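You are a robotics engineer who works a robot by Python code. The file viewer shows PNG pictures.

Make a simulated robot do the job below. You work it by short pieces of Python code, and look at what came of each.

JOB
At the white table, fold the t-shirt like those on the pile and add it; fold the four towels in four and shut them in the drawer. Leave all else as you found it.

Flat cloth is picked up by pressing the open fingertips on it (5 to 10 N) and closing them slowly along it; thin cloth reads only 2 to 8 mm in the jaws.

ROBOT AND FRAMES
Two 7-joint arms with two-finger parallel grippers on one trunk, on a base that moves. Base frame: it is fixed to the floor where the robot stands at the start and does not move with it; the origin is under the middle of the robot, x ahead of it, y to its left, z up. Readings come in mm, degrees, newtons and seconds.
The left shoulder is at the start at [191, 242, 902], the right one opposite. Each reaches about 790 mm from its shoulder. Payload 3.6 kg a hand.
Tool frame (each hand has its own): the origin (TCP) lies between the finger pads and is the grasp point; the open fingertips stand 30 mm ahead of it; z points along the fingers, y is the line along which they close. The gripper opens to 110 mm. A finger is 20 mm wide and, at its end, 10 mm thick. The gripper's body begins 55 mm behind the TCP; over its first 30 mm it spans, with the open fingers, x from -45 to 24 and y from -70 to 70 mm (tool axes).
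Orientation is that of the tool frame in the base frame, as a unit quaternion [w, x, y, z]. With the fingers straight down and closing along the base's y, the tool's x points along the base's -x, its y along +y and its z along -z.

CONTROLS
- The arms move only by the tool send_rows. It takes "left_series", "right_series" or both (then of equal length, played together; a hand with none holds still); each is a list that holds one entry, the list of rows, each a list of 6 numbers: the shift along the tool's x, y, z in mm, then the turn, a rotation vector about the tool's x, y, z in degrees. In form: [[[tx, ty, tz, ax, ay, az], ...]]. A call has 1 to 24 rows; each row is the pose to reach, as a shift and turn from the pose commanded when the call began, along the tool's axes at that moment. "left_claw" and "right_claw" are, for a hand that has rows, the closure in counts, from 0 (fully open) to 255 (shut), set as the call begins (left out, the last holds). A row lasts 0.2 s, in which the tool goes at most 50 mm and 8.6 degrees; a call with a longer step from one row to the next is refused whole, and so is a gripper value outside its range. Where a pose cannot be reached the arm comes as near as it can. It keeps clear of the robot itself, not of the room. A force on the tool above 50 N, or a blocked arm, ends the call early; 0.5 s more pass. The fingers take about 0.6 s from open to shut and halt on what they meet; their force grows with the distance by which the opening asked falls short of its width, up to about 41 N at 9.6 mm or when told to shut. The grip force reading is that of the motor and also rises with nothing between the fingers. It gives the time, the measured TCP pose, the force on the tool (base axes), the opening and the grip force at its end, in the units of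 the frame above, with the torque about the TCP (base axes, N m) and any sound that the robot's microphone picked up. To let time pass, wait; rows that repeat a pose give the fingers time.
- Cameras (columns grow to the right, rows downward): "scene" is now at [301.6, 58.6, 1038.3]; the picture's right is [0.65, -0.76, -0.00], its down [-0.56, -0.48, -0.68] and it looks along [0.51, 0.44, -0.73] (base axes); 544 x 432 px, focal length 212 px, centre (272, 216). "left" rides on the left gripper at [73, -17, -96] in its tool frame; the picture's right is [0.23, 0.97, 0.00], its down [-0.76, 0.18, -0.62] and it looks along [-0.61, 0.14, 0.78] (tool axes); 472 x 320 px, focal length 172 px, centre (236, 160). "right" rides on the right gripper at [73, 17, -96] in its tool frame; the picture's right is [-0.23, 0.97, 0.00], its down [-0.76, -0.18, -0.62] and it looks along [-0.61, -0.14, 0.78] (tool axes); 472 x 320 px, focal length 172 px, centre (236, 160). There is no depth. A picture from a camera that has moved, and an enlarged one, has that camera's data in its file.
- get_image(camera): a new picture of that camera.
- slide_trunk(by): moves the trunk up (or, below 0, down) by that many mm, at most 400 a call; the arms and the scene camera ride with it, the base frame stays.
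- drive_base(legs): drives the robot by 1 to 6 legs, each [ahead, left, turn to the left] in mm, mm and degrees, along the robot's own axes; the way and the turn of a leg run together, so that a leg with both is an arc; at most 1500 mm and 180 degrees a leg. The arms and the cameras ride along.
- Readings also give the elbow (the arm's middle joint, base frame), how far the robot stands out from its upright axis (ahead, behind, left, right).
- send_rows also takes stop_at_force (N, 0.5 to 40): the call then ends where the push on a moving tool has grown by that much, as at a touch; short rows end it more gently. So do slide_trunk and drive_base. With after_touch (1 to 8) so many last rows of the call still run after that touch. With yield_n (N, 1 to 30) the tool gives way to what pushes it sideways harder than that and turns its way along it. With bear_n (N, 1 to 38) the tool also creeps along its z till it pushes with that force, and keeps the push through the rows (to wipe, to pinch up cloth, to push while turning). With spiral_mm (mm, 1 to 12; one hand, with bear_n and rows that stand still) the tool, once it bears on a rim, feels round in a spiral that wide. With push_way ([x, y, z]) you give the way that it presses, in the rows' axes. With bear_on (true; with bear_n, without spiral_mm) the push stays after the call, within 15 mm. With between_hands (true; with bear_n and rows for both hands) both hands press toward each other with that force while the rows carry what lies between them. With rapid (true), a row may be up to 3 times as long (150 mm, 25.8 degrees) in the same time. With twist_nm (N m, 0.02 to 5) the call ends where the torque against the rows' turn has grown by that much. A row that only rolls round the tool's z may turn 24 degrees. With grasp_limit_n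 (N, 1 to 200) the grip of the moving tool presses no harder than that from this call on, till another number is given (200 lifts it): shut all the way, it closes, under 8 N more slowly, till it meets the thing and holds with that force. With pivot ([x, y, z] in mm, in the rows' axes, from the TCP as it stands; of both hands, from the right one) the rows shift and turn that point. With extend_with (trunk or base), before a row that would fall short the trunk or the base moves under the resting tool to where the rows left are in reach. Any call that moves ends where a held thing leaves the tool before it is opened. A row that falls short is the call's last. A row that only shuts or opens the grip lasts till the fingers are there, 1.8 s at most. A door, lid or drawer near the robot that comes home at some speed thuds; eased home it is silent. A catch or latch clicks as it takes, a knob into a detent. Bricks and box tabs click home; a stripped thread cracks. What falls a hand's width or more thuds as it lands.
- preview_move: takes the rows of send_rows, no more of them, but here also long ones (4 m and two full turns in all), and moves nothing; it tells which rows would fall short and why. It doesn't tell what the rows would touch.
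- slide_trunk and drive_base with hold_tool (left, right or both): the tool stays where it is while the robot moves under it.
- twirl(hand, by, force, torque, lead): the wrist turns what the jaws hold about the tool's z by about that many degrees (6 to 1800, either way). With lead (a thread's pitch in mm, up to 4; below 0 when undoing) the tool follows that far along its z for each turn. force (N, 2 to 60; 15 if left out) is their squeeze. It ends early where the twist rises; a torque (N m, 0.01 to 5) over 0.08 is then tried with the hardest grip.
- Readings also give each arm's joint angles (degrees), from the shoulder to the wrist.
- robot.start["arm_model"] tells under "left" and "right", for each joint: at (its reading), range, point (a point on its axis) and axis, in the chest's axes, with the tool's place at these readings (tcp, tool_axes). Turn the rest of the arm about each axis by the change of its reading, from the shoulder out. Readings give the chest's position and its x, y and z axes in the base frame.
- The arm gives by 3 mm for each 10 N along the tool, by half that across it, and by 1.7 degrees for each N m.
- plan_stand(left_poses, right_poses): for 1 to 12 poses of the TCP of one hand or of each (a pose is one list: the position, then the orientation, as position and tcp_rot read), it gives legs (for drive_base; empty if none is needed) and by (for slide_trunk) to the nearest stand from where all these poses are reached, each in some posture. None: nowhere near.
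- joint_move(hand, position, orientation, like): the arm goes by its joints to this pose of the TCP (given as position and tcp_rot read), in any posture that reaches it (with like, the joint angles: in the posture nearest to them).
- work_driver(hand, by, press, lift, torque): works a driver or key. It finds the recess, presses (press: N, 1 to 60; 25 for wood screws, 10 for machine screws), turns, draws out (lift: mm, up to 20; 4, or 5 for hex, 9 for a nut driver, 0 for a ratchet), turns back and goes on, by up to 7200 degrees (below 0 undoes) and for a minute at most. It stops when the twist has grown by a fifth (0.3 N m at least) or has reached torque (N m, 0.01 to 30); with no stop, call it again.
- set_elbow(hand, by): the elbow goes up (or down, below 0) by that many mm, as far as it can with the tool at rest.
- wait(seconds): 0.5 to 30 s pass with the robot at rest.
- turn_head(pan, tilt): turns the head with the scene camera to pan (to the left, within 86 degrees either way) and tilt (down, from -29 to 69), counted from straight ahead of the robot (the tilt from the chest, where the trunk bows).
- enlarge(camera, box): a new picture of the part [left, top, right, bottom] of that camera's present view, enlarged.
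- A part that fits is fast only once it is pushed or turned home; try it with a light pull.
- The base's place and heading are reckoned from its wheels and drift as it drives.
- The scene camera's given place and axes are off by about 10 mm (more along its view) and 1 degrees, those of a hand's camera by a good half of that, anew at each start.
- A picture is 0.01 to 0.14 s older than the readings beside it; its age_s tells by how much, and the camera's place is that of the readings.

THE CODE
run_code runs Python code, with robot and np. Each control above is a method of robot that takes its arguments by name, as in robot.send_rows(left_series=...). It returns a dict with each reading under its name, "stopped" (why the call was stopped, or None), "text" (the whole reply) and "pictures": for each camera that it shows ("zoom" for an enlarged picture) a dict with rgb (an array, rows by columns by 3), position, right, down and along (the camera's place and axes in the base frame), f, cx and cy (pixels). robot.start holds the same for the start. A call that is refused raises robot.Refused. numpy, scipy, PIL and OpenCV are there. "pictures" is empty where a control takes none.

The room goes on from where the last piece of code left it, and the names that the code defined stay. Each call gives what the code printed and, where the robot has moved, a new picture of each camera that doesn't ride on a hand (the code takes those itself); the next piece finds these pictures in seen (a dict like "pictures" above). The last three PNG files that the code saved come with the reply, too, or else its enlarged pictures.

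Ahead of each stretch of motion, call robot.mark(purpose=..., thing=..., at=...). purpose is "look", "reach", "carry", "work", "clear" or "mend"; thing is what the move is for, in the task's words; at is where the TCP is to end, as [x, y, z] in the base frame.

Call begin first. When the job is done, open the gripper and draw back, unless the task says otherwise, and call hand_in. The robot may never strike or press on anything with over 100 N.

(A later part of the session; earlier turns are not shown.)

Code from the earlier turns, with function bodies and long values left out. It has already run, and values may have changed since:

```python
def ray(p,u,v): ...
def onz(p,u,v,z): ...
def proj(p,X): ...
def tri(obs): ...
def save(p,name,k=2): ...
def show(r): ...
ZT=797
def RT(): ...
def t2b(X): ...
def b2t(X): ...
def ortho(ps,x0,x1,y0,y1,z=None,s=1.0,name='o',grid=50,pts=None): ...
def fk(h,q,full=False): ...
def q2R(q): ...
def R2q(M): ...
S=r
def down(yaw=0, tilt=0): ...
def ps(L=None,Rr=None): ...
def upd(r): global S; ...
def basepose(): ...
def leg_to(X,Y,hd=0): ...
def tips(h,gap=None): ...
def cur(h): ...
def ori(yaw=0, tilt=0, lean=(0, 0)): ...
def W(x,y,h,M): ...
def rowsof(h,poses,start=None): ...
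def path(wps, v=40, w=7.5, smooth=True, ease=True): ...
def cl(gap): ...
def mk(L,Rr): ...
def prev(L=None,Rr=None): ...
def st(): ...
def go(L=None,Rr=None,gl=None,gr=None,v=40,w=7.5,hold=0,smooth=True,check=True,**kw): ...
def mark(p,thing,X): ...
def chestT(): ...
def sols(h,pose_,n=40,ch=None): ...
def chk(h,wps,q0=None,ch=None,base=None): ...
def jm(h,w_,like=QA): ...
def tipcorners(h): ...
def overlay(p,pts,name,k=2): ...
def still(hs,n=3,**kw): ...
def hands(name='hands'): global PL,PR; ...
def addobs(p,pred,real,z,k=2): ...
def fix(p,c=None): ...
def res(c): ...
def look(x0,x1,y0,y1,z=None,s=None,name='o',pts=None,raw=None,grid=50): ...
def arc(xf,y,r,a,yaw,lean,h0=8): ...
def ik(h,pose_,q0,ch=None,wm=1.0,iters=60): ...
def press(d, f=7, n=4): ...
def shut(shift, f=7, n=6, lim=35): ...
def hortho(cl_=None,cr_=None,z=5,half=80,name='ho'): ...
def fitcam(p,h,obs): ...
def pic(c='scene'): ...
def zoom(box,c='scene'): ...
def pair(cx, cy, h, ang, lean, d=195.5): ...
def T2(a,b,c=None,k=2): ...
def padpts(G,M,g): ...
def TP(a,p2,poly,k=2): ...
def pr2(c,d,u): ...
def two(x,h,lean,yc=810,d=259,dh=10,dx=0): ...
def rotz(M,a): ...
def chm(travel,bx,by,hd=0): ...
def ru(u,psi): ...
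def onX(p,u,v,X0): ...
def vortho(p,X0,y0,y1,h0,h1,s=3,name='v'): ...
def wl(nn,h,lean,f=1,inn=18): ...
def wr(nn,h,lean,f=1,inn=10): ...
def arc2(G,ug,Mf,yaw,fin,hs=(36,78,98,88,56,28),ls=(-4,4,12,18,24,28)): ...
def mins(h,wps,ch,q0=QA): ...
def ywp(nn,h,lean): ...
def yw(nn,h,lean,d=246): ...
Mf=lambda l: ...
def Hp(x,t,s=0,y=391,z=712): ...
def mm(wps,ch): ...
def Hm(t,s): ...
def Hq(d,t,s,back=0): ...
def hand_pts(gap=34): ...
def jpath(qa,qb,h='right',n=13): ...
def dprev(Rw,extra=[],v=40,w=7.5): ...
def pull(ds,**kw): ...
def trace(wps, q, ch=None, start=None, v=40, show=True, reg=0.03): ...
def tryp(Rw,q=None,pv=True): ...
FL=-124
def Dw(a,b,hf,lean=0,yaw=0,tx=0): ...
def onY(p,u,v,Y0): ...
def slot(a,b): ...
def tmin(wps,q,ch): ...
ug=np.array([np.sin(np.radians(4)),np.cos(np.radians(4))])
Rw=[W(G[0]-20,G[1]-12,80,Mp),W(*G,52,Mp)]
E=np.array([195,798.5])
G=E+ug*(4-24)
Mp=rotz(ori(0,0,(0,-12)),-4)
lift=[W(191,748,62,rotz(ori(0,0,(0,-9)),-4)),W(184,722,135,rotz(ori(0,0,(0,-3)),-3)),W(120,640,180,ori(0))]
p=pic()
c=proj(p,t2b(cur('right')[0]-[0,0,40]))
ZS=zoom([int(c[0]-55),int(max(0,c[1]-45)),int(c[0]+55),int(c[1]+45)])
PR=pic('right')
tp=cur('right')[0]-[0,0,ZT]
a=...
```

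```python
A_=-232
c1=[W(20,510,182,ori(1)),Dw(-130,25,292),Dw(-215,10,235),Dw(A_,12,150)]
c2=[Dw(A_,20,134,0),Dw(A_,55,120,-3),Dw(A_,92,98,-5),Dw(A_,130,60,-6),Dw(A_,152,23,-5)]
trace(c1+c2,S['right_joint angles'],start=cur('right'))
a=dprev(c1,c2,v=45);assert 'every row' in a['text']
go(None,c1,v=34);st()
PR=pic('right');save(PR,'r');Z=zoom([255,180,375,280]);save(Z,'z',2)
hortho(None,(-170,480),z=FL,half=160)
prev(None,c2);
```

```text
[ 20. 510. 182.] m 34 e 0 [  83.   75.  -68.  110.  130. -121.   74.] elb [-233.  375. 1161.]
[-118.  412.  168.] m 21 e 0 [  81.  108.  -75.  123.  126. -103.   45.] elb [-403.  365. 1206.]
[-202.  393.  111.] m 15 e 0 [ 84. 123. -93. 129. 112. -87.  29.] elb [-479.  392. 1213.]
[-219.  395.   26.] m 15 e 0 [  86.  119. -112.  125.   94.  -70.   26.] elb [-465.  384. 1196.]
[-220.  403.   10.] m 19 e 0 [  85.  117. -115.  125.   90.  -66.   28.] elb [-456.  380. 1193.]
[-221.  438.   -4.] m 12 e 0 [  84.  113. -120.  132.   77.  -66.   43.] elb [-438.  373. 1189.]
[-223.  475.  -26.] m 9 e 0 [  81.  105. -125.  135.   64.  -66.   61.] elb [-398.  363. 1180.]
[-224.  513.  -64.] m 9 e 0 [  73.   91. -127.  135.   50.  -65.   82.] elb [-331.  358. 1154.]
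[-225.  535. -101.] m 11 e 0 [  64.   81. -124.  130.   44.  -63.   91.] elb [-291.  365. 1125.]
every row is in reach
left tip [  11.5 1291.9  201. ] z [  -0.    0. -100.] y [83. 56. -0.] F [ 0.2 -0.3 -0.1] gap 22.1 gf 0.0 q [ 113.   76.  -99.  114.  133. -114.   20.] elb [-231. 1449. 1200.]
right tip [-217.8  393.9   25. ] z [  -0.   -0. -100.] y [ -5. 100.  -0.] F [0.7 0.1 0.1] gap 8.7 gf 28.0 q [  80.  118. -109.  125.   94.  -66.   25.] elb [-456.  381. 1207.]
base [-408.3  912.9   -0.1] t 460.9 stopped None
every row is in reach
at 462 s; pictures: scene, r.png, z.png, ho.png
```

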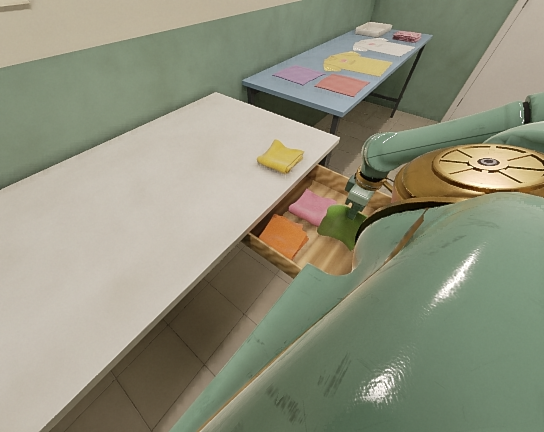

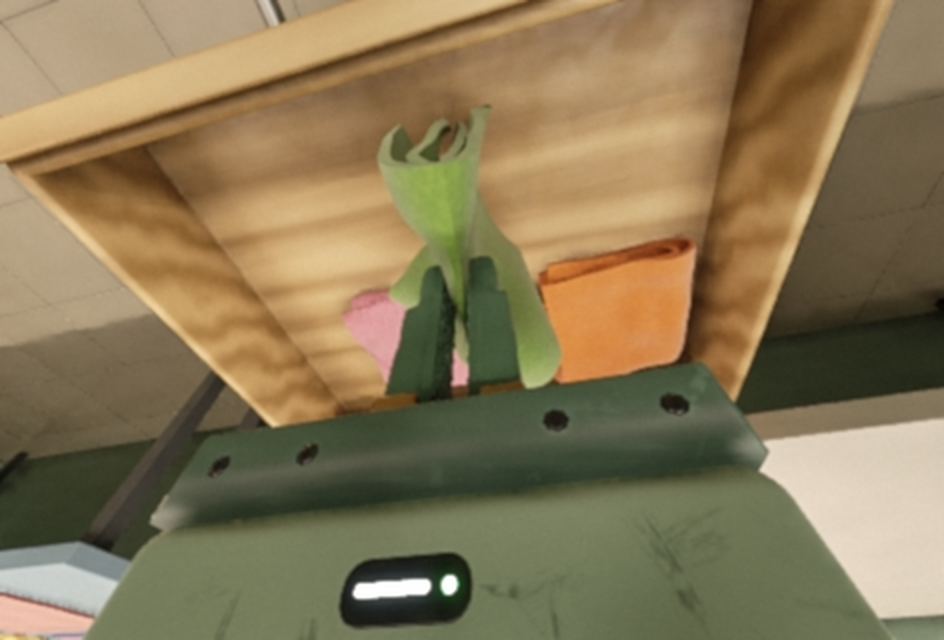

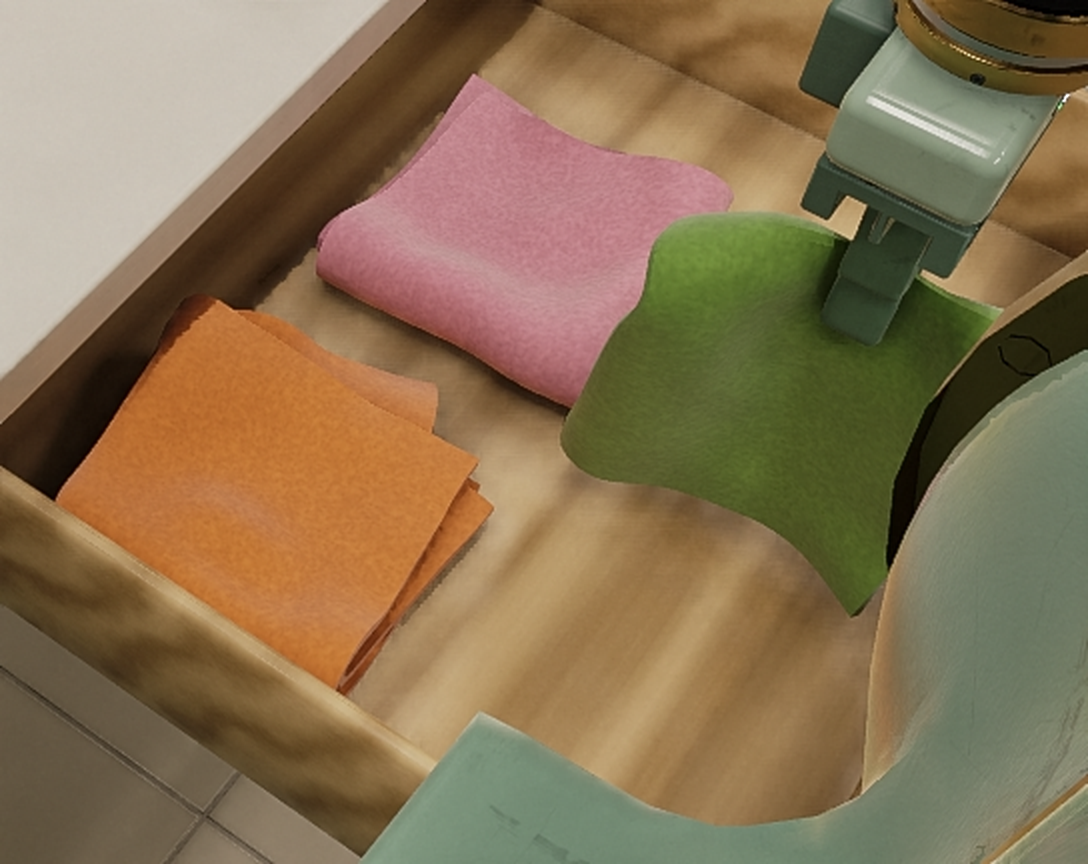

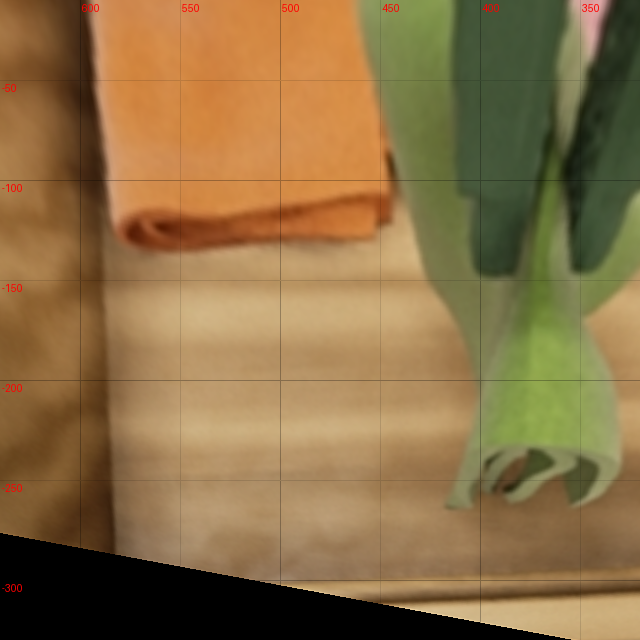

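```python
A_=-237
c2=[Dw(-235,20,134,0),Dw(A_,55,120,-3),Dw(A_,92,98,-5),Dw(A_,130,60,-6),Dw(A_,153,23,-5)]
a=dprev(c2,v=24);assert 'every row' in a['text']
go(None,c2,v=24);st()
PR=pic('right');save(PR,'r');Z=zoom([255,180,375,290]);save(Z,'z',1.5)
```

```text
every row is in reach
left tip [  11.4 1292.   200.9] z [  -0.    0. -100.] y [83. 56. -0.] F [-0.  -0.4  0. ] gap 22.1 gf 0.1 q [ 113.   76.  -99.  114.  133. -114.   20.] elb [-231. 1449. 1201.]
right tip [-229.8  536.3  -99.9] z [   0.   -8. -100.] y [ -4. 100.  -8.] F [0.4 0.1 0.5] gap 8.7 gf 28.0 q [  62.   82. -122.  130.   43.  -62.   91.] elb [-295.  365. 1126.]
base [-408.3  912.9   -0.1] t 464.2 stopped None
at 464 s; pictures: scene, r.png, z.png
```

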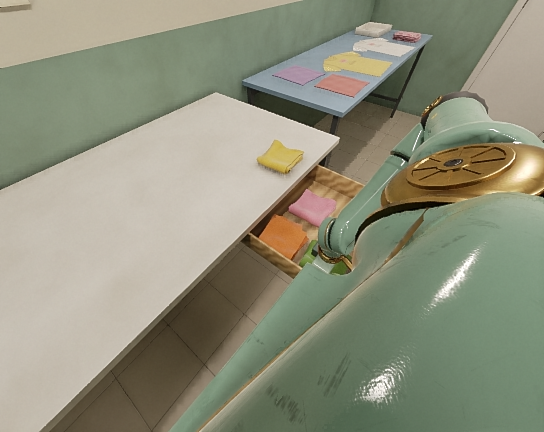

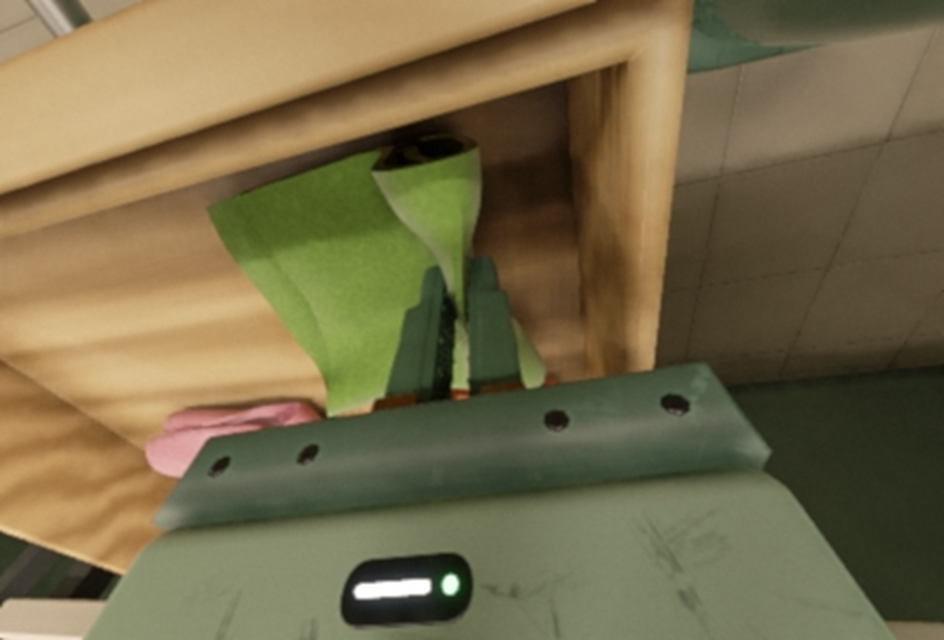

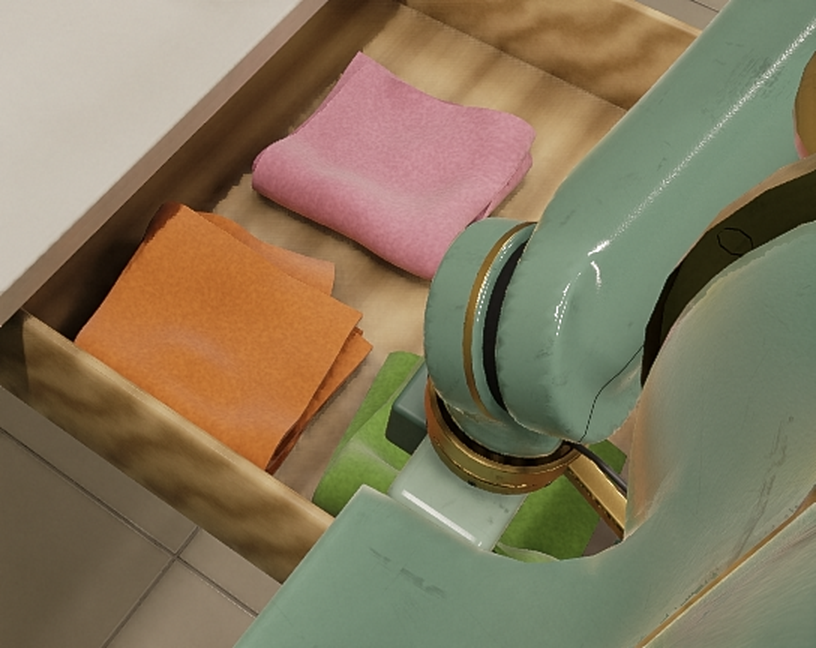

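```python
out=[Dw(A_,163,62,-5),Dw(-215,125,125,-3),Dw(-190,65,135,0)]
trace(out,S['right_joint angles'],start=cur('right'))
a=dprev(out,v=32);assert 'every row' in a['text']
mark('clear','green towel',out[-1][0]-[0,0,ZT])
upd(robot.send_rows(right_series=[rowsof('right',[Dw(A_,157,24,-5),Dw(A_,161,27,-5)])],right_claw=cl(36)))
go(None,out,v=32);st()
PR=pic('right');save(PR,'r');Z=zoom([255,185,375,290]);save(Z,'z',2)
hortho(None,(-140,480),z=FL+8,half=160)
```

```text
[-230.  545.  -62.] m 6 e 0 [  62.   87. -119.  138.   48.  -70.   90.] elb [-313.  360. 1142.]
[-207.  508.    1.] m 3 e 0 [  66.  102. -106.  141.   69.  -69.   68.] elb [-374.  359. 1191.]
[-179.  449.   11.] m 6 e 0 [  68.  106. -100.  129.   86.  -64.   44.] elb [-392.  362. 1204.]
every row is in reach
left tip [  11.6 1291.9  200.8] z [  -0.    0. -100.] y [83. 56. -0.] F [-0.2 -0.5  0.1] gap 22.1 gf 0.1 q [ 113.   76.  -99.  114.  133. -114.   20.] elb [-231. 1449. 1200.]
right tip [-179.3  448.4   10.7] z [  -0.    0. -100.] y [ -4. 100.   0.] F [0.7 0.2 0.4] gap 35.9 gf 0.1 q [  74.  106. -105.  129.   87.  -66.   43.] elb [-398.  364. 1198.]
base [-408.3  912.9   -0.1] t 467.0 stopped None
at 467 s; pictures: scene, r.png, z.png, ho.png
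```

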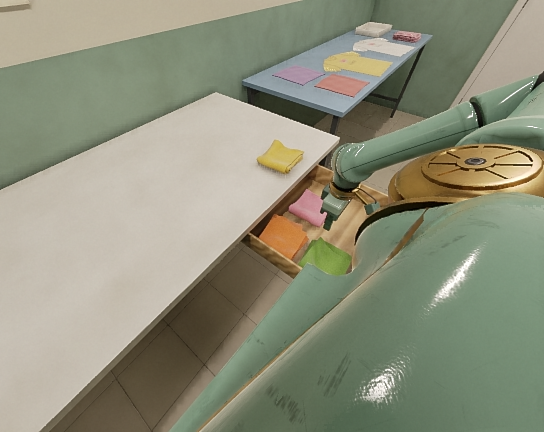

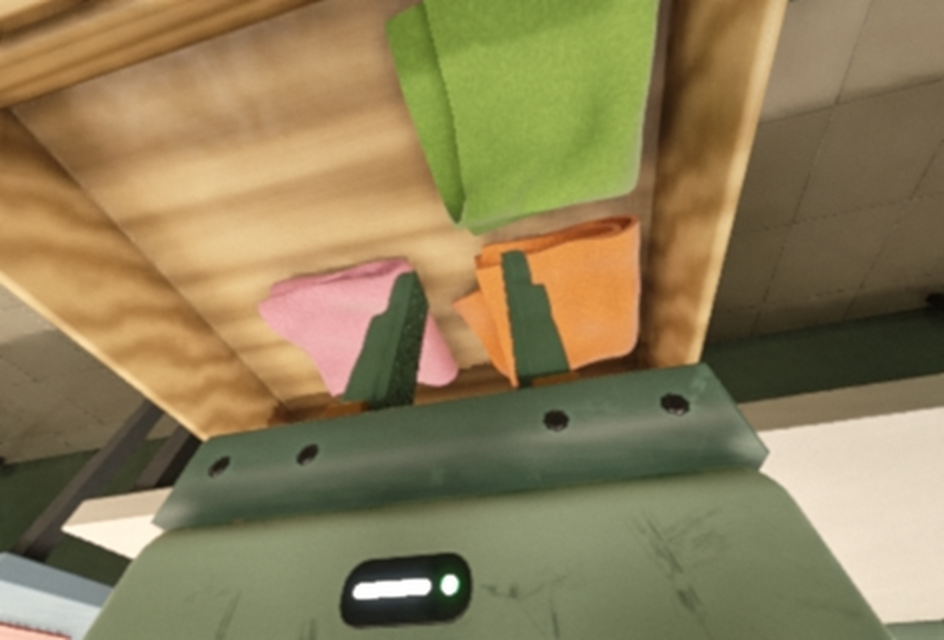

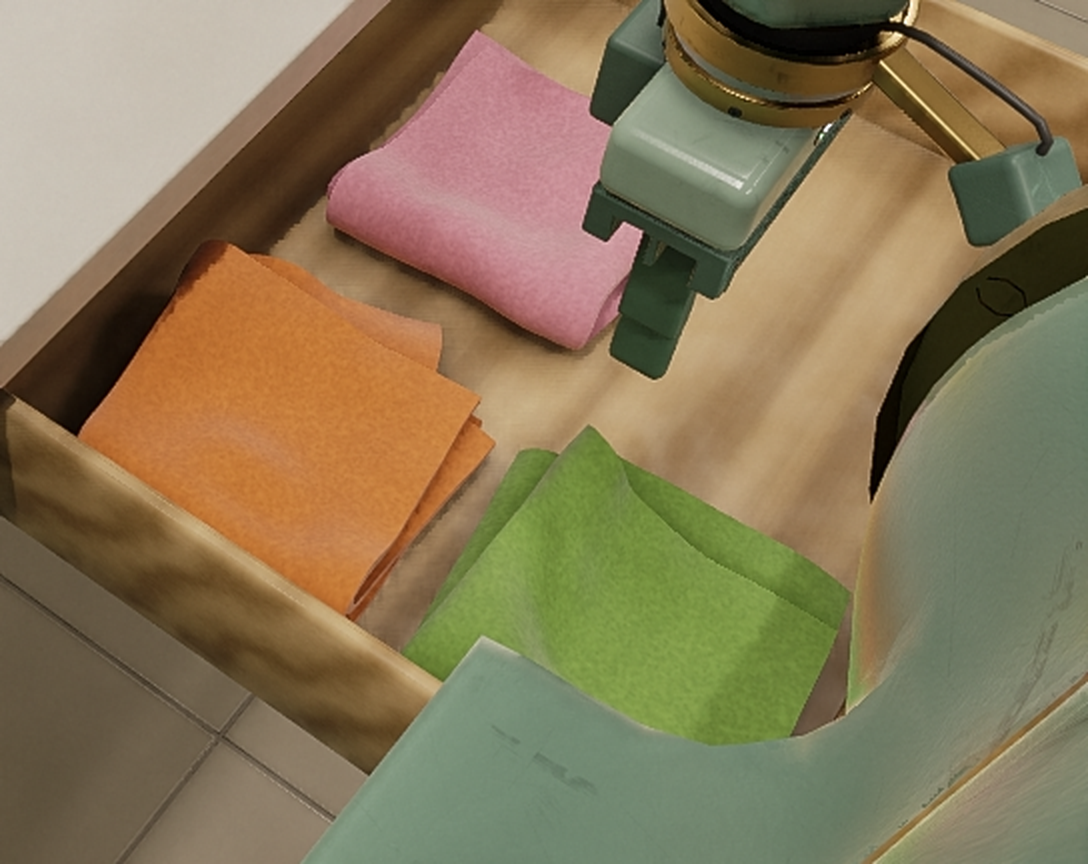

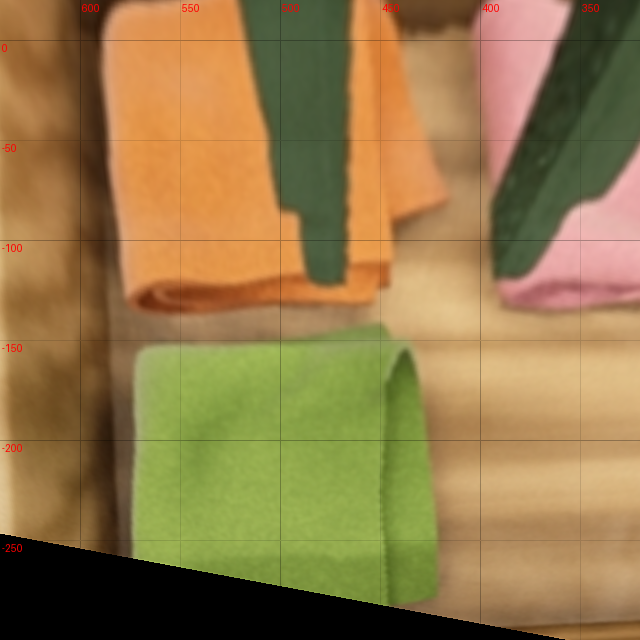

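```python
ZR=zoom([215,95,330,175],'right');save(ZR,'zr',2.5)
ZS=zoom([255,210,315,262]);save(ZS,'zs',2)
```

```text
at 467 s; pictures: zr.png, zs.png
```

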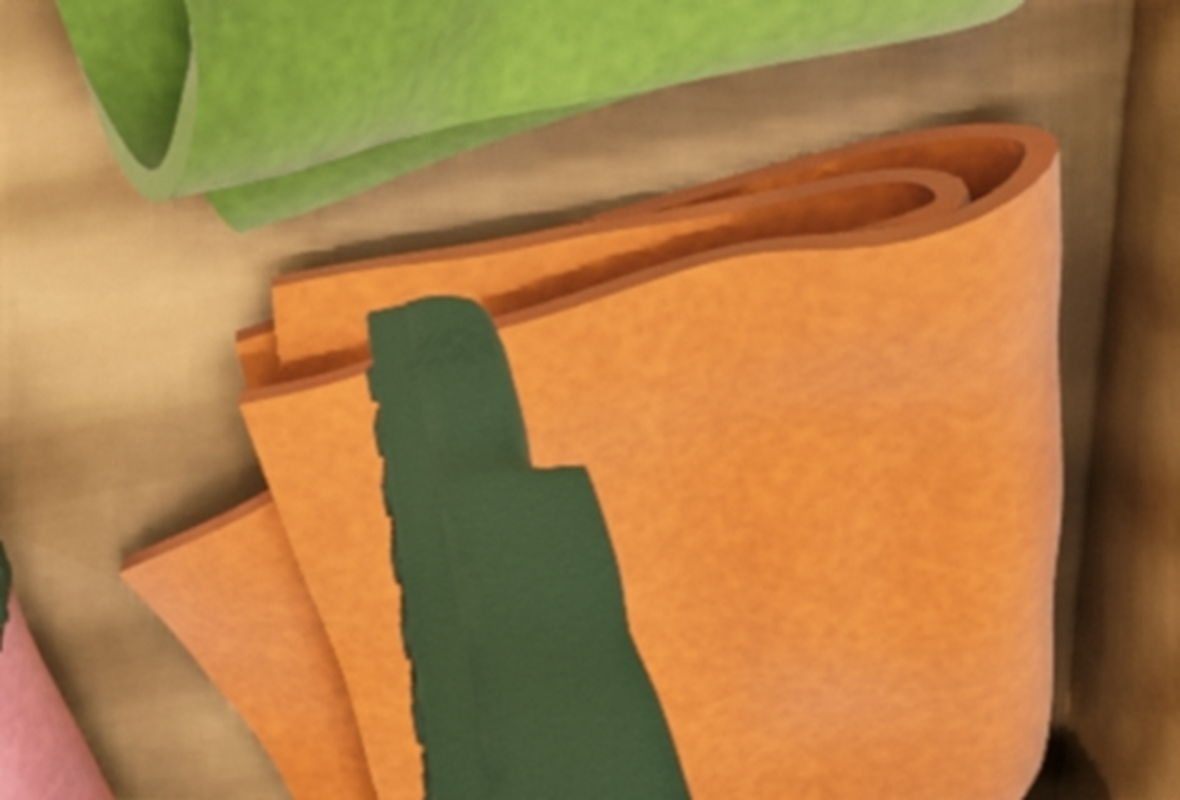

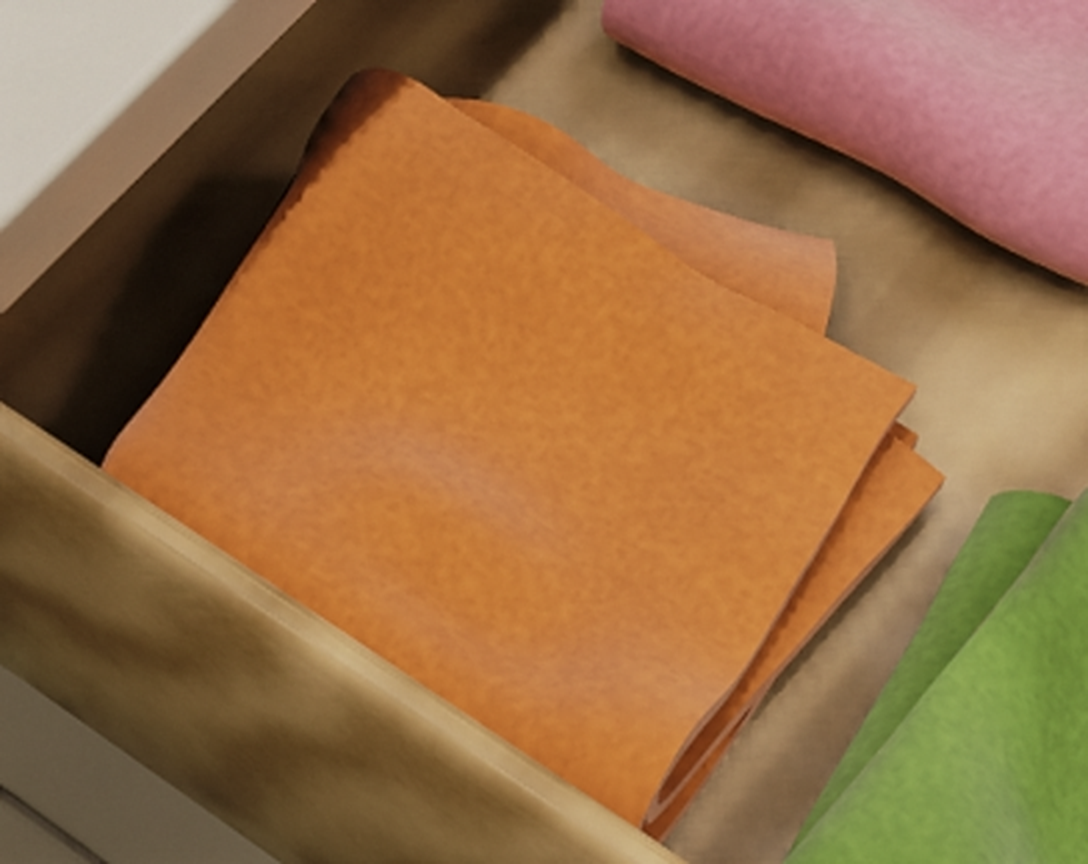

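```python
Mm=rotz(ori(0),2.3)
Rw=[W(-100,434,-25,Mm),W(-72,429,-85,Mm)]
a=dprev(Rw,[W(-72,429,-122,Mm),W(-108,433,-122,Mm)]);assert 'every row' in a['text']
mark('mend','orange towel: stray inner corner',(-107,433,-121))
go(None,Rw,gr=2,v=34);st()
p=pic('right');overlay(p,{(x,y):t2b([-72+x,429+y,ZT+FL+5]) for x in(-10,10) for y in(-11,11)},'ov')
hortho(None,(-80,440),z=FL+8,half=70)
```

```text
every row is in reach
left tip [  11.7 1291.9  200.8] z [  -0.    0. -100.] y [83. 56. -0.] F [-0.3 -0.4 -0.3] gap 22.1 gf 0.0 q [ 113.   76.  -99.  114.  133. -114.   20.] elb [-231. 1449. 1200.]
right tip [-71.8 429.4 -84.8] z [  -0.    0. -100.] y [ -4. 100.   0.] F [0.5 0.4 0.4] gap 2.5 gf 0.1 q [  68.   80. -104.   99.   90.  -56.   37.] elb [-274.  368. 1131.]
base [-408.3  912.9   -0.1] t 468.9 stopped None
at 469 s; pictures: scene, ov.png, ho.png
```

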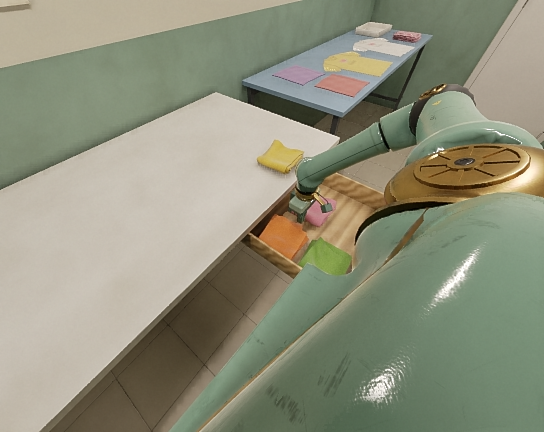

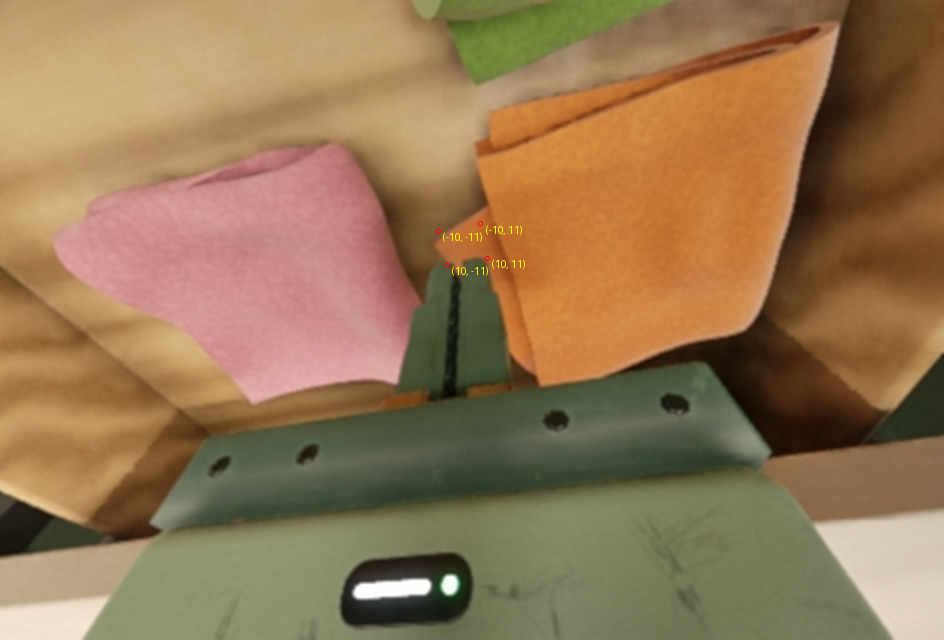

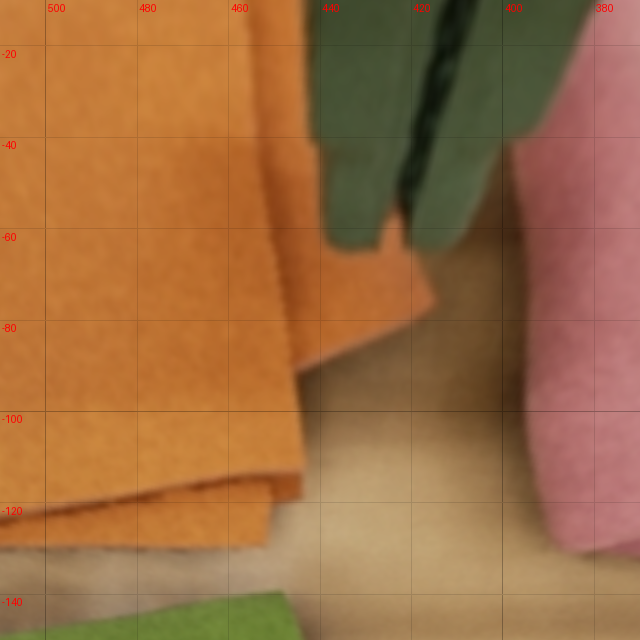

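```python
go(None,W(-71,430,-118,Mm),v=24)
r=press({'right':W(-71,430,-120,Mm)},3,3);p0,M0=cur('right');print(p0-[0,0,ZT],S['right_wrist_force'])
assert S['right_wrist_force'][2]>1.2
upd(robot.send_rows(right_series=[rowsof('right',[(p0+np.array([-37,2.5,0])*f,M0) for f in(.15,.4,.65,.88,1)])],bear_n=3));print(cur('right')[0]-[0,0,ZT],S['right_wrist_force'])
p1=cur('right')[0]
go(None,[(p1+np.array([0,-2,35]),M0),W(-100,415,10,Mm)],v=32);st()
p=pic('right');save(p,'r')
ZS=zoom([255,200,325,262]);save(ZS,'zs',2)
hortho(None,(-70,500),z=FL+8,half=110)
```

```text
[ -71.   430.  -120.7] [0.5, -0.1, 1.8]
[-107.5  432.3 -121.7] [1.4, 0.7, 1.3]
left tip [  11.7 1291.9  200.8] z [  -0.    0. -100.] y [83. 56. -0.] F [-0.2 -0.3  0.1] gap 22.1 gf 0.1 q [ 113.   76.  -99.  114.  133. -114.   20.] elb [-231. 1449. 1200.]
right tip [-100.6  415.3    8.5] z [   0.   -0. -100.] y [ -4. 100.  -0.] F [0.4 0.6 0. ] gap 2.5 gf 0.2 q [ 74.  96. -97. 113.  98. -70.  38.] elb [-342.  357. 1176.]
base [-408.3  912.9   -0.1] t 475.0 stopped None
at 475 s; pictures: scene, r.png, zs.png, ho.png
```

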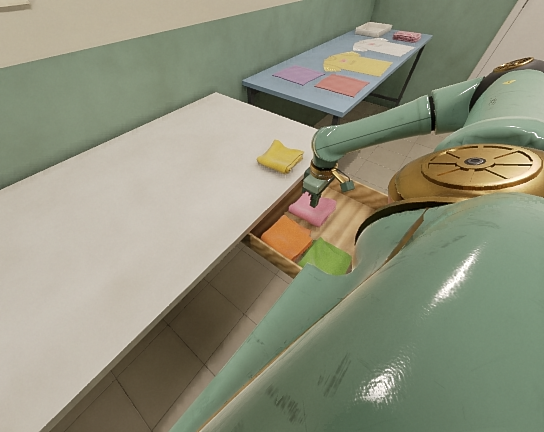

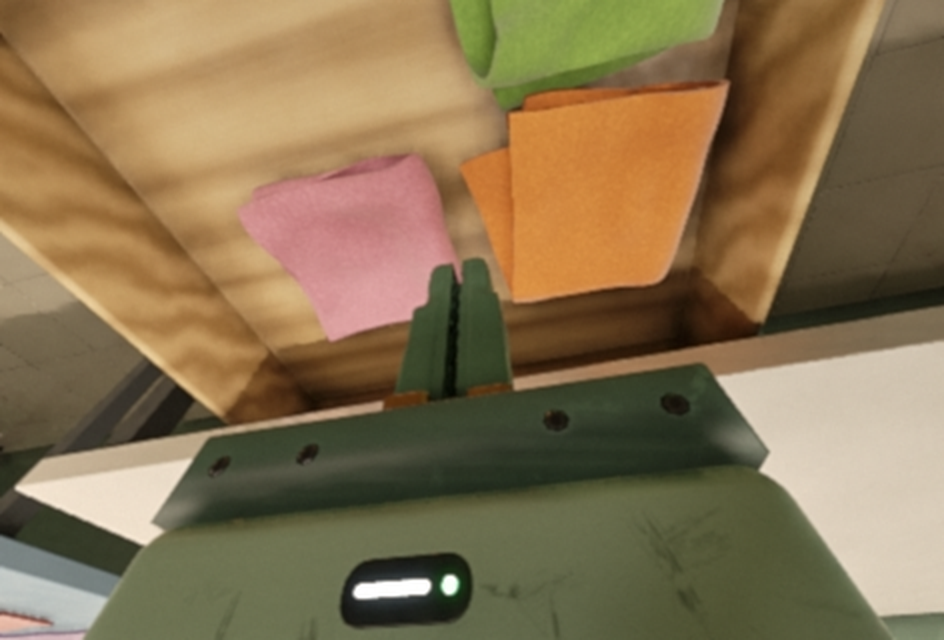

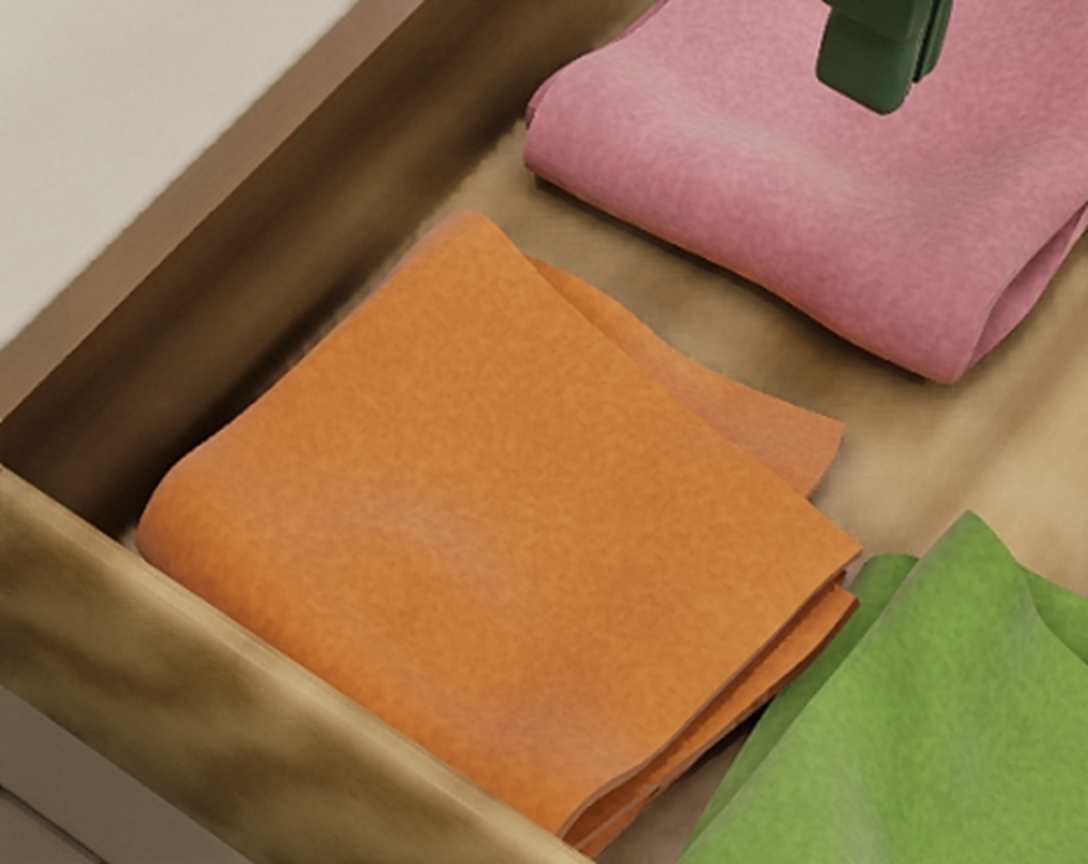

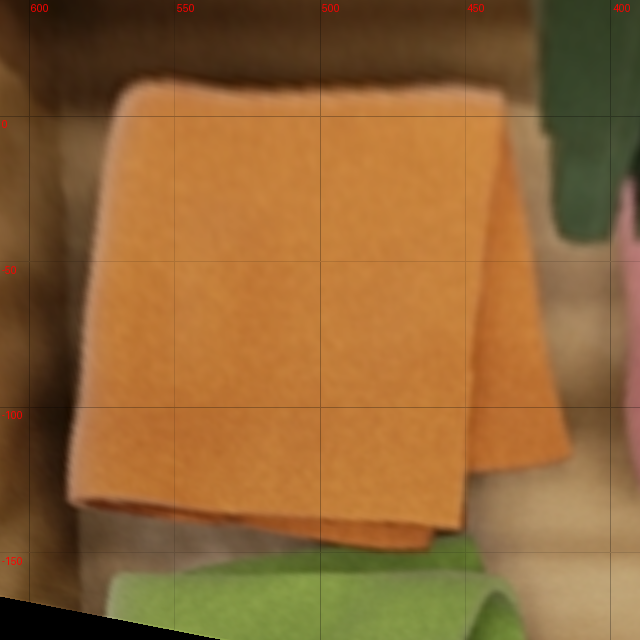

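```python
Mm=rotz(ori(0),-5)
Rw=[W(-75,500,-30,Mm),W(-68,524,-85,Mm),W(-68,526,-109,Mm)]
a=dprev(Rw,[W(-68,500,-114,Mm)]);assert 'every row' in a['text']
mark('mend','orange towel: slide it off the wall',(-66,500,-113))
go(None,Rw,v=34)
r=press({'right':W(-68,526,-112,Mm)},4,3);p0,M0=cur('right');print(p0-[0,0,ZT],S['right_wrist_force'])
upd(robot.send_rows(right_series=[rowsof('right',[(p0+np.array([3,-25,0])*f,M0) for f in(.2,.5,.8,1)])],bear_n=4));print(cur('right')[0]-[0,0,ZT],S['right_wrist_force'])
p1=cur('right')[0];Mp=rotz(ori(0,0,(0,-3)),-8)
go(None,(p1+np.array([0,0,22]),M0),v=30)
go(None,W(-80,532,-68,Mp),gr=52,v=32);st()
p=pic('right');save(p,'r')
hortho(None,(-70,500),z=FL+12,half=110)
```

```text
every row is in reach
[ -67.9  526.2 -111.1] [-0.3, 0.0, 2.2]
[ -64.7  501.7 -112.1] [-0.3, 1.1, 3.2]
left tip [  11.7 1291.9  200.8] z [  -0.    0. -100.] y [83. 56. -0.] F [ 0.  -0.6 -0.1] gap 22.1 gf 0.0 q [ 113.   76.  -99.  114.  133. -114.   20.] elb [-231. 1449. 1201.]
right tip [-80.3 531.6 -67.1] z [  -1.   -5. -100.] y [14. 99. -5.] F [0.4 0.2 0.2] gap 52.0 gf 0.1 q [  68.   74. -102.  116.   78.  -71.   79.] elb [-247.  377. 1117.]
base [-408.3  912.9   -0.1] t 480.4 stopped None
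at 480 s; pictures: scene, r.png, ho.png
```

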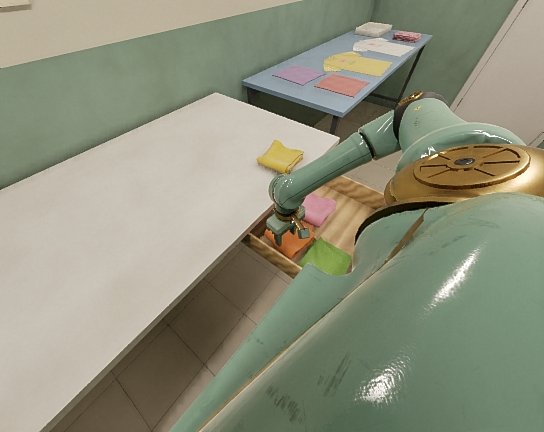

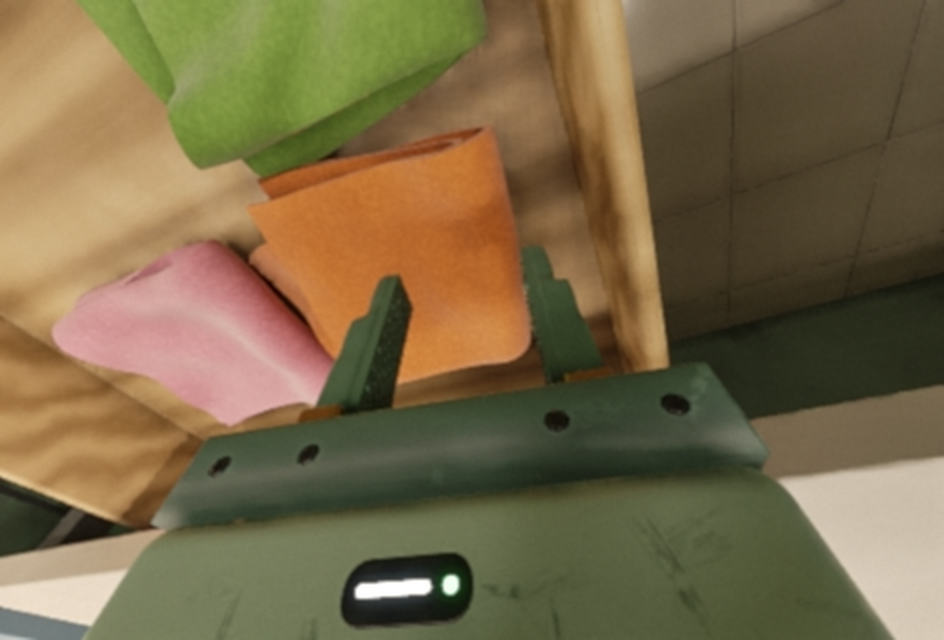

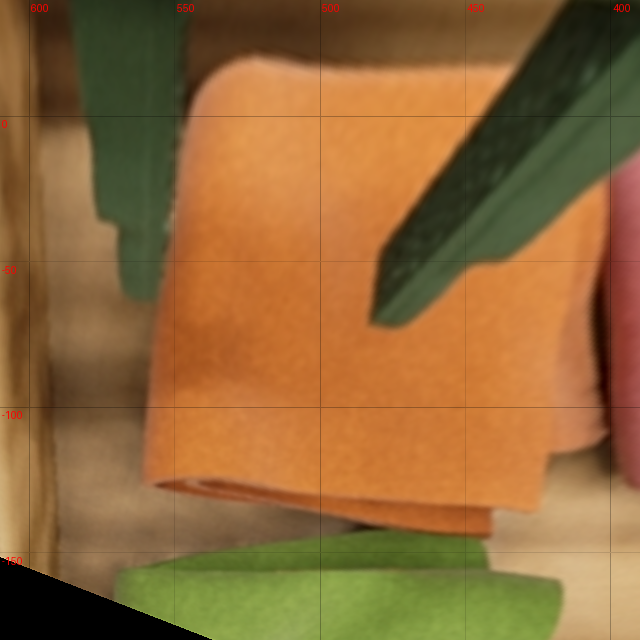

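```python
ug=np.array([np.sin(np.radians(8)),np.cos(np.radians(8))]);G=np.array([-72,556.])+ug*(4-26)
lift=[W(-82,500,-62,rotz(ori(0,0,(0,-3)),-6)),W(-92,470,-10,rotz(ori(0),-1)),Dw(-102,56,150)]
a=dprev([W(*G,-114,Mp),W(G[0]-2,G[1]-16,-113,Mp)]+lift,v=30);assert 'every row' in a['text']
mark('mend','orange towel: hang and lay it anew',Dw(-98,158,23)[0]-[0,0,ZT])
go(None,W(*G,-109,Mp),v=30)
press({'right':W(*G,-112,Mp)},5,3);print(cur('right')[0]-[0,0,ZT],S['right_wrist_force'],S.get('right_wrist_torque'))
shut({'right':tuple(-ug*16)},5,lim=30);print(cur('right')[0]-[0,0,ZT],S['right_finger_gap'])
PR=pic('right');save(PR,'r0')
assert S['right_finger_gap']>8
go(None,lift,v=26);st()
PR=pic('right');save(PR,'r');ZS=zoom([265,175,345,250]);save(ZS,'z',2)
```

```text
every row is in reach
[ -74.8  534.2 -114.4] [-0.1, 0.9, 3.0] [-0.1, 0.06, 0.0]
[ -77.2  518.5 -114.1] 12.9
left tip [  11.8 1291.9  200.7] z [  -0.    0. -100.] y [83. 56. -0.] F [-0.1 -0.6 -0.3] gap 22.1 gf 0.2 q [ 113.   76.  -99.  114.  133. -114.   20.] elb [-231. 1449. 1201.]
right tip [-90.5 443.8  24.5] z [   0.    1. -100.] y [ -5. 100.   1.] F [0.2 0.3 0. ] gap 11.5 gf 24.1 q [ 72.  94. -92. 117.  99. -75.  44.] elb [-334.  357. 1175.]
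base [-408.3  912.9   -0.1] t 486.2 stopped None
at 486 s; pictures: scene, r0.png, r.png, z.png
```

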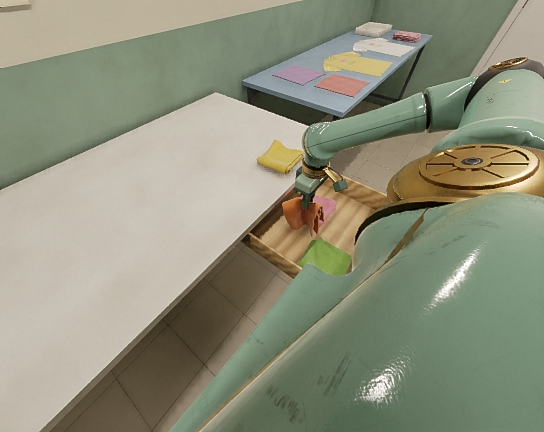

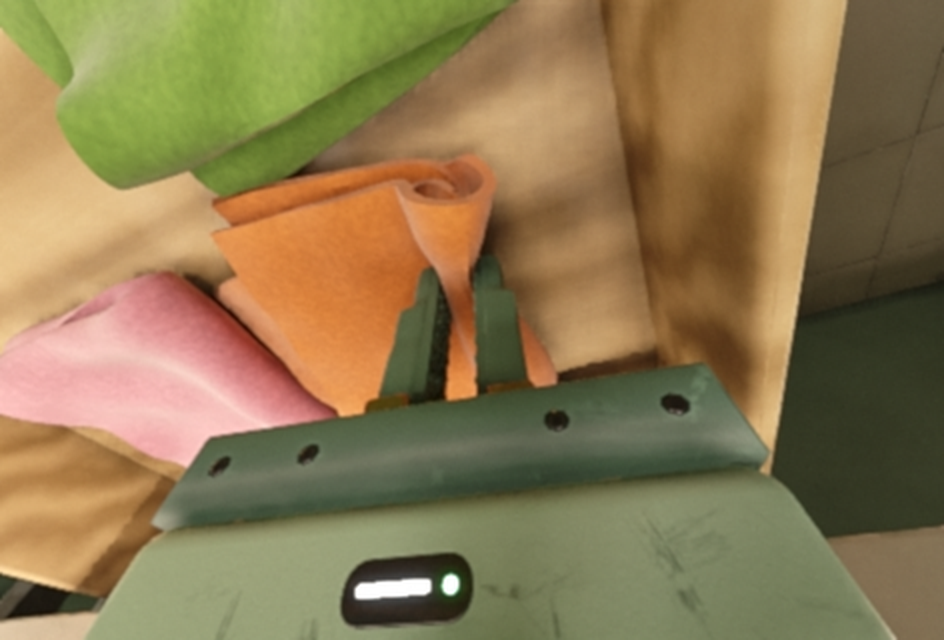

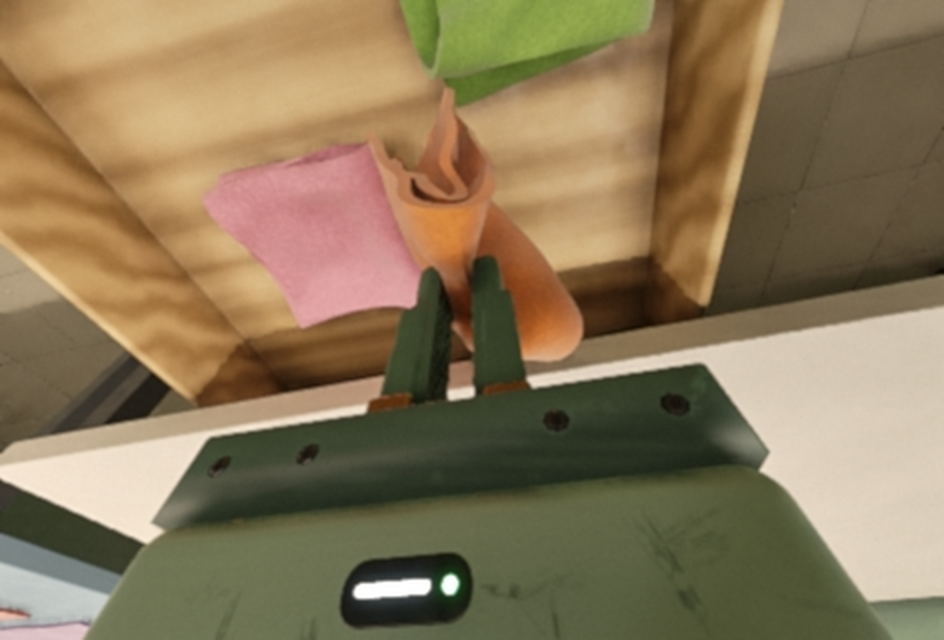

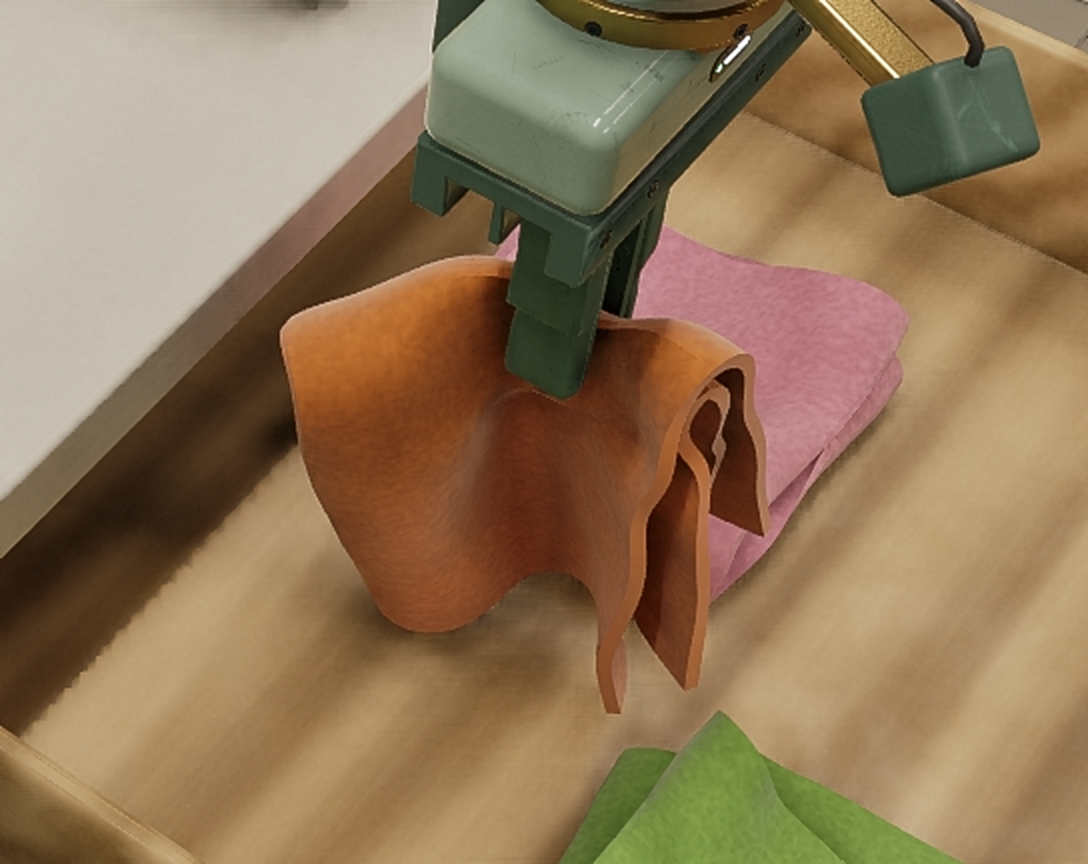

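```python
ZR=zoom([165,30,305,190],'right');save(ZR,'zr',2.5)
ZL=pic('left');save(ZL,'l')
tp=cur('right')[0]-[0,0,ZT]
for nm,a,b in[('c2',(692,688),(447,90)),('c4',(765,537),(372,142)),('fold near',(735,355),(440,205)),('closed top',(285,328),(570,345))]:
    X,e=T2((ZS,*a),(PR,*b));print(nm,X-tp,e)
print('c1',TP((ZS,613,713),PR,[(455,110),(470,130),(485,155),(495,190)]))
```

```text
c2 [ -61.9    1.9 -110.1] [0.3 0.3]
c4 [-49.9 -46.9 -93.5] [3.3 3.3]
fold near [-45.8   2.5  30.3] [0.4 0.4]
closed top [59.7 46.5 -4.4] [4.5 4.5]
c1 (array([-132.1,  450.1, -114.1]), array([0.1, 0.1]), array([462.3, 119.7]))
at 489 s; pictures: zr.png, l.png
```

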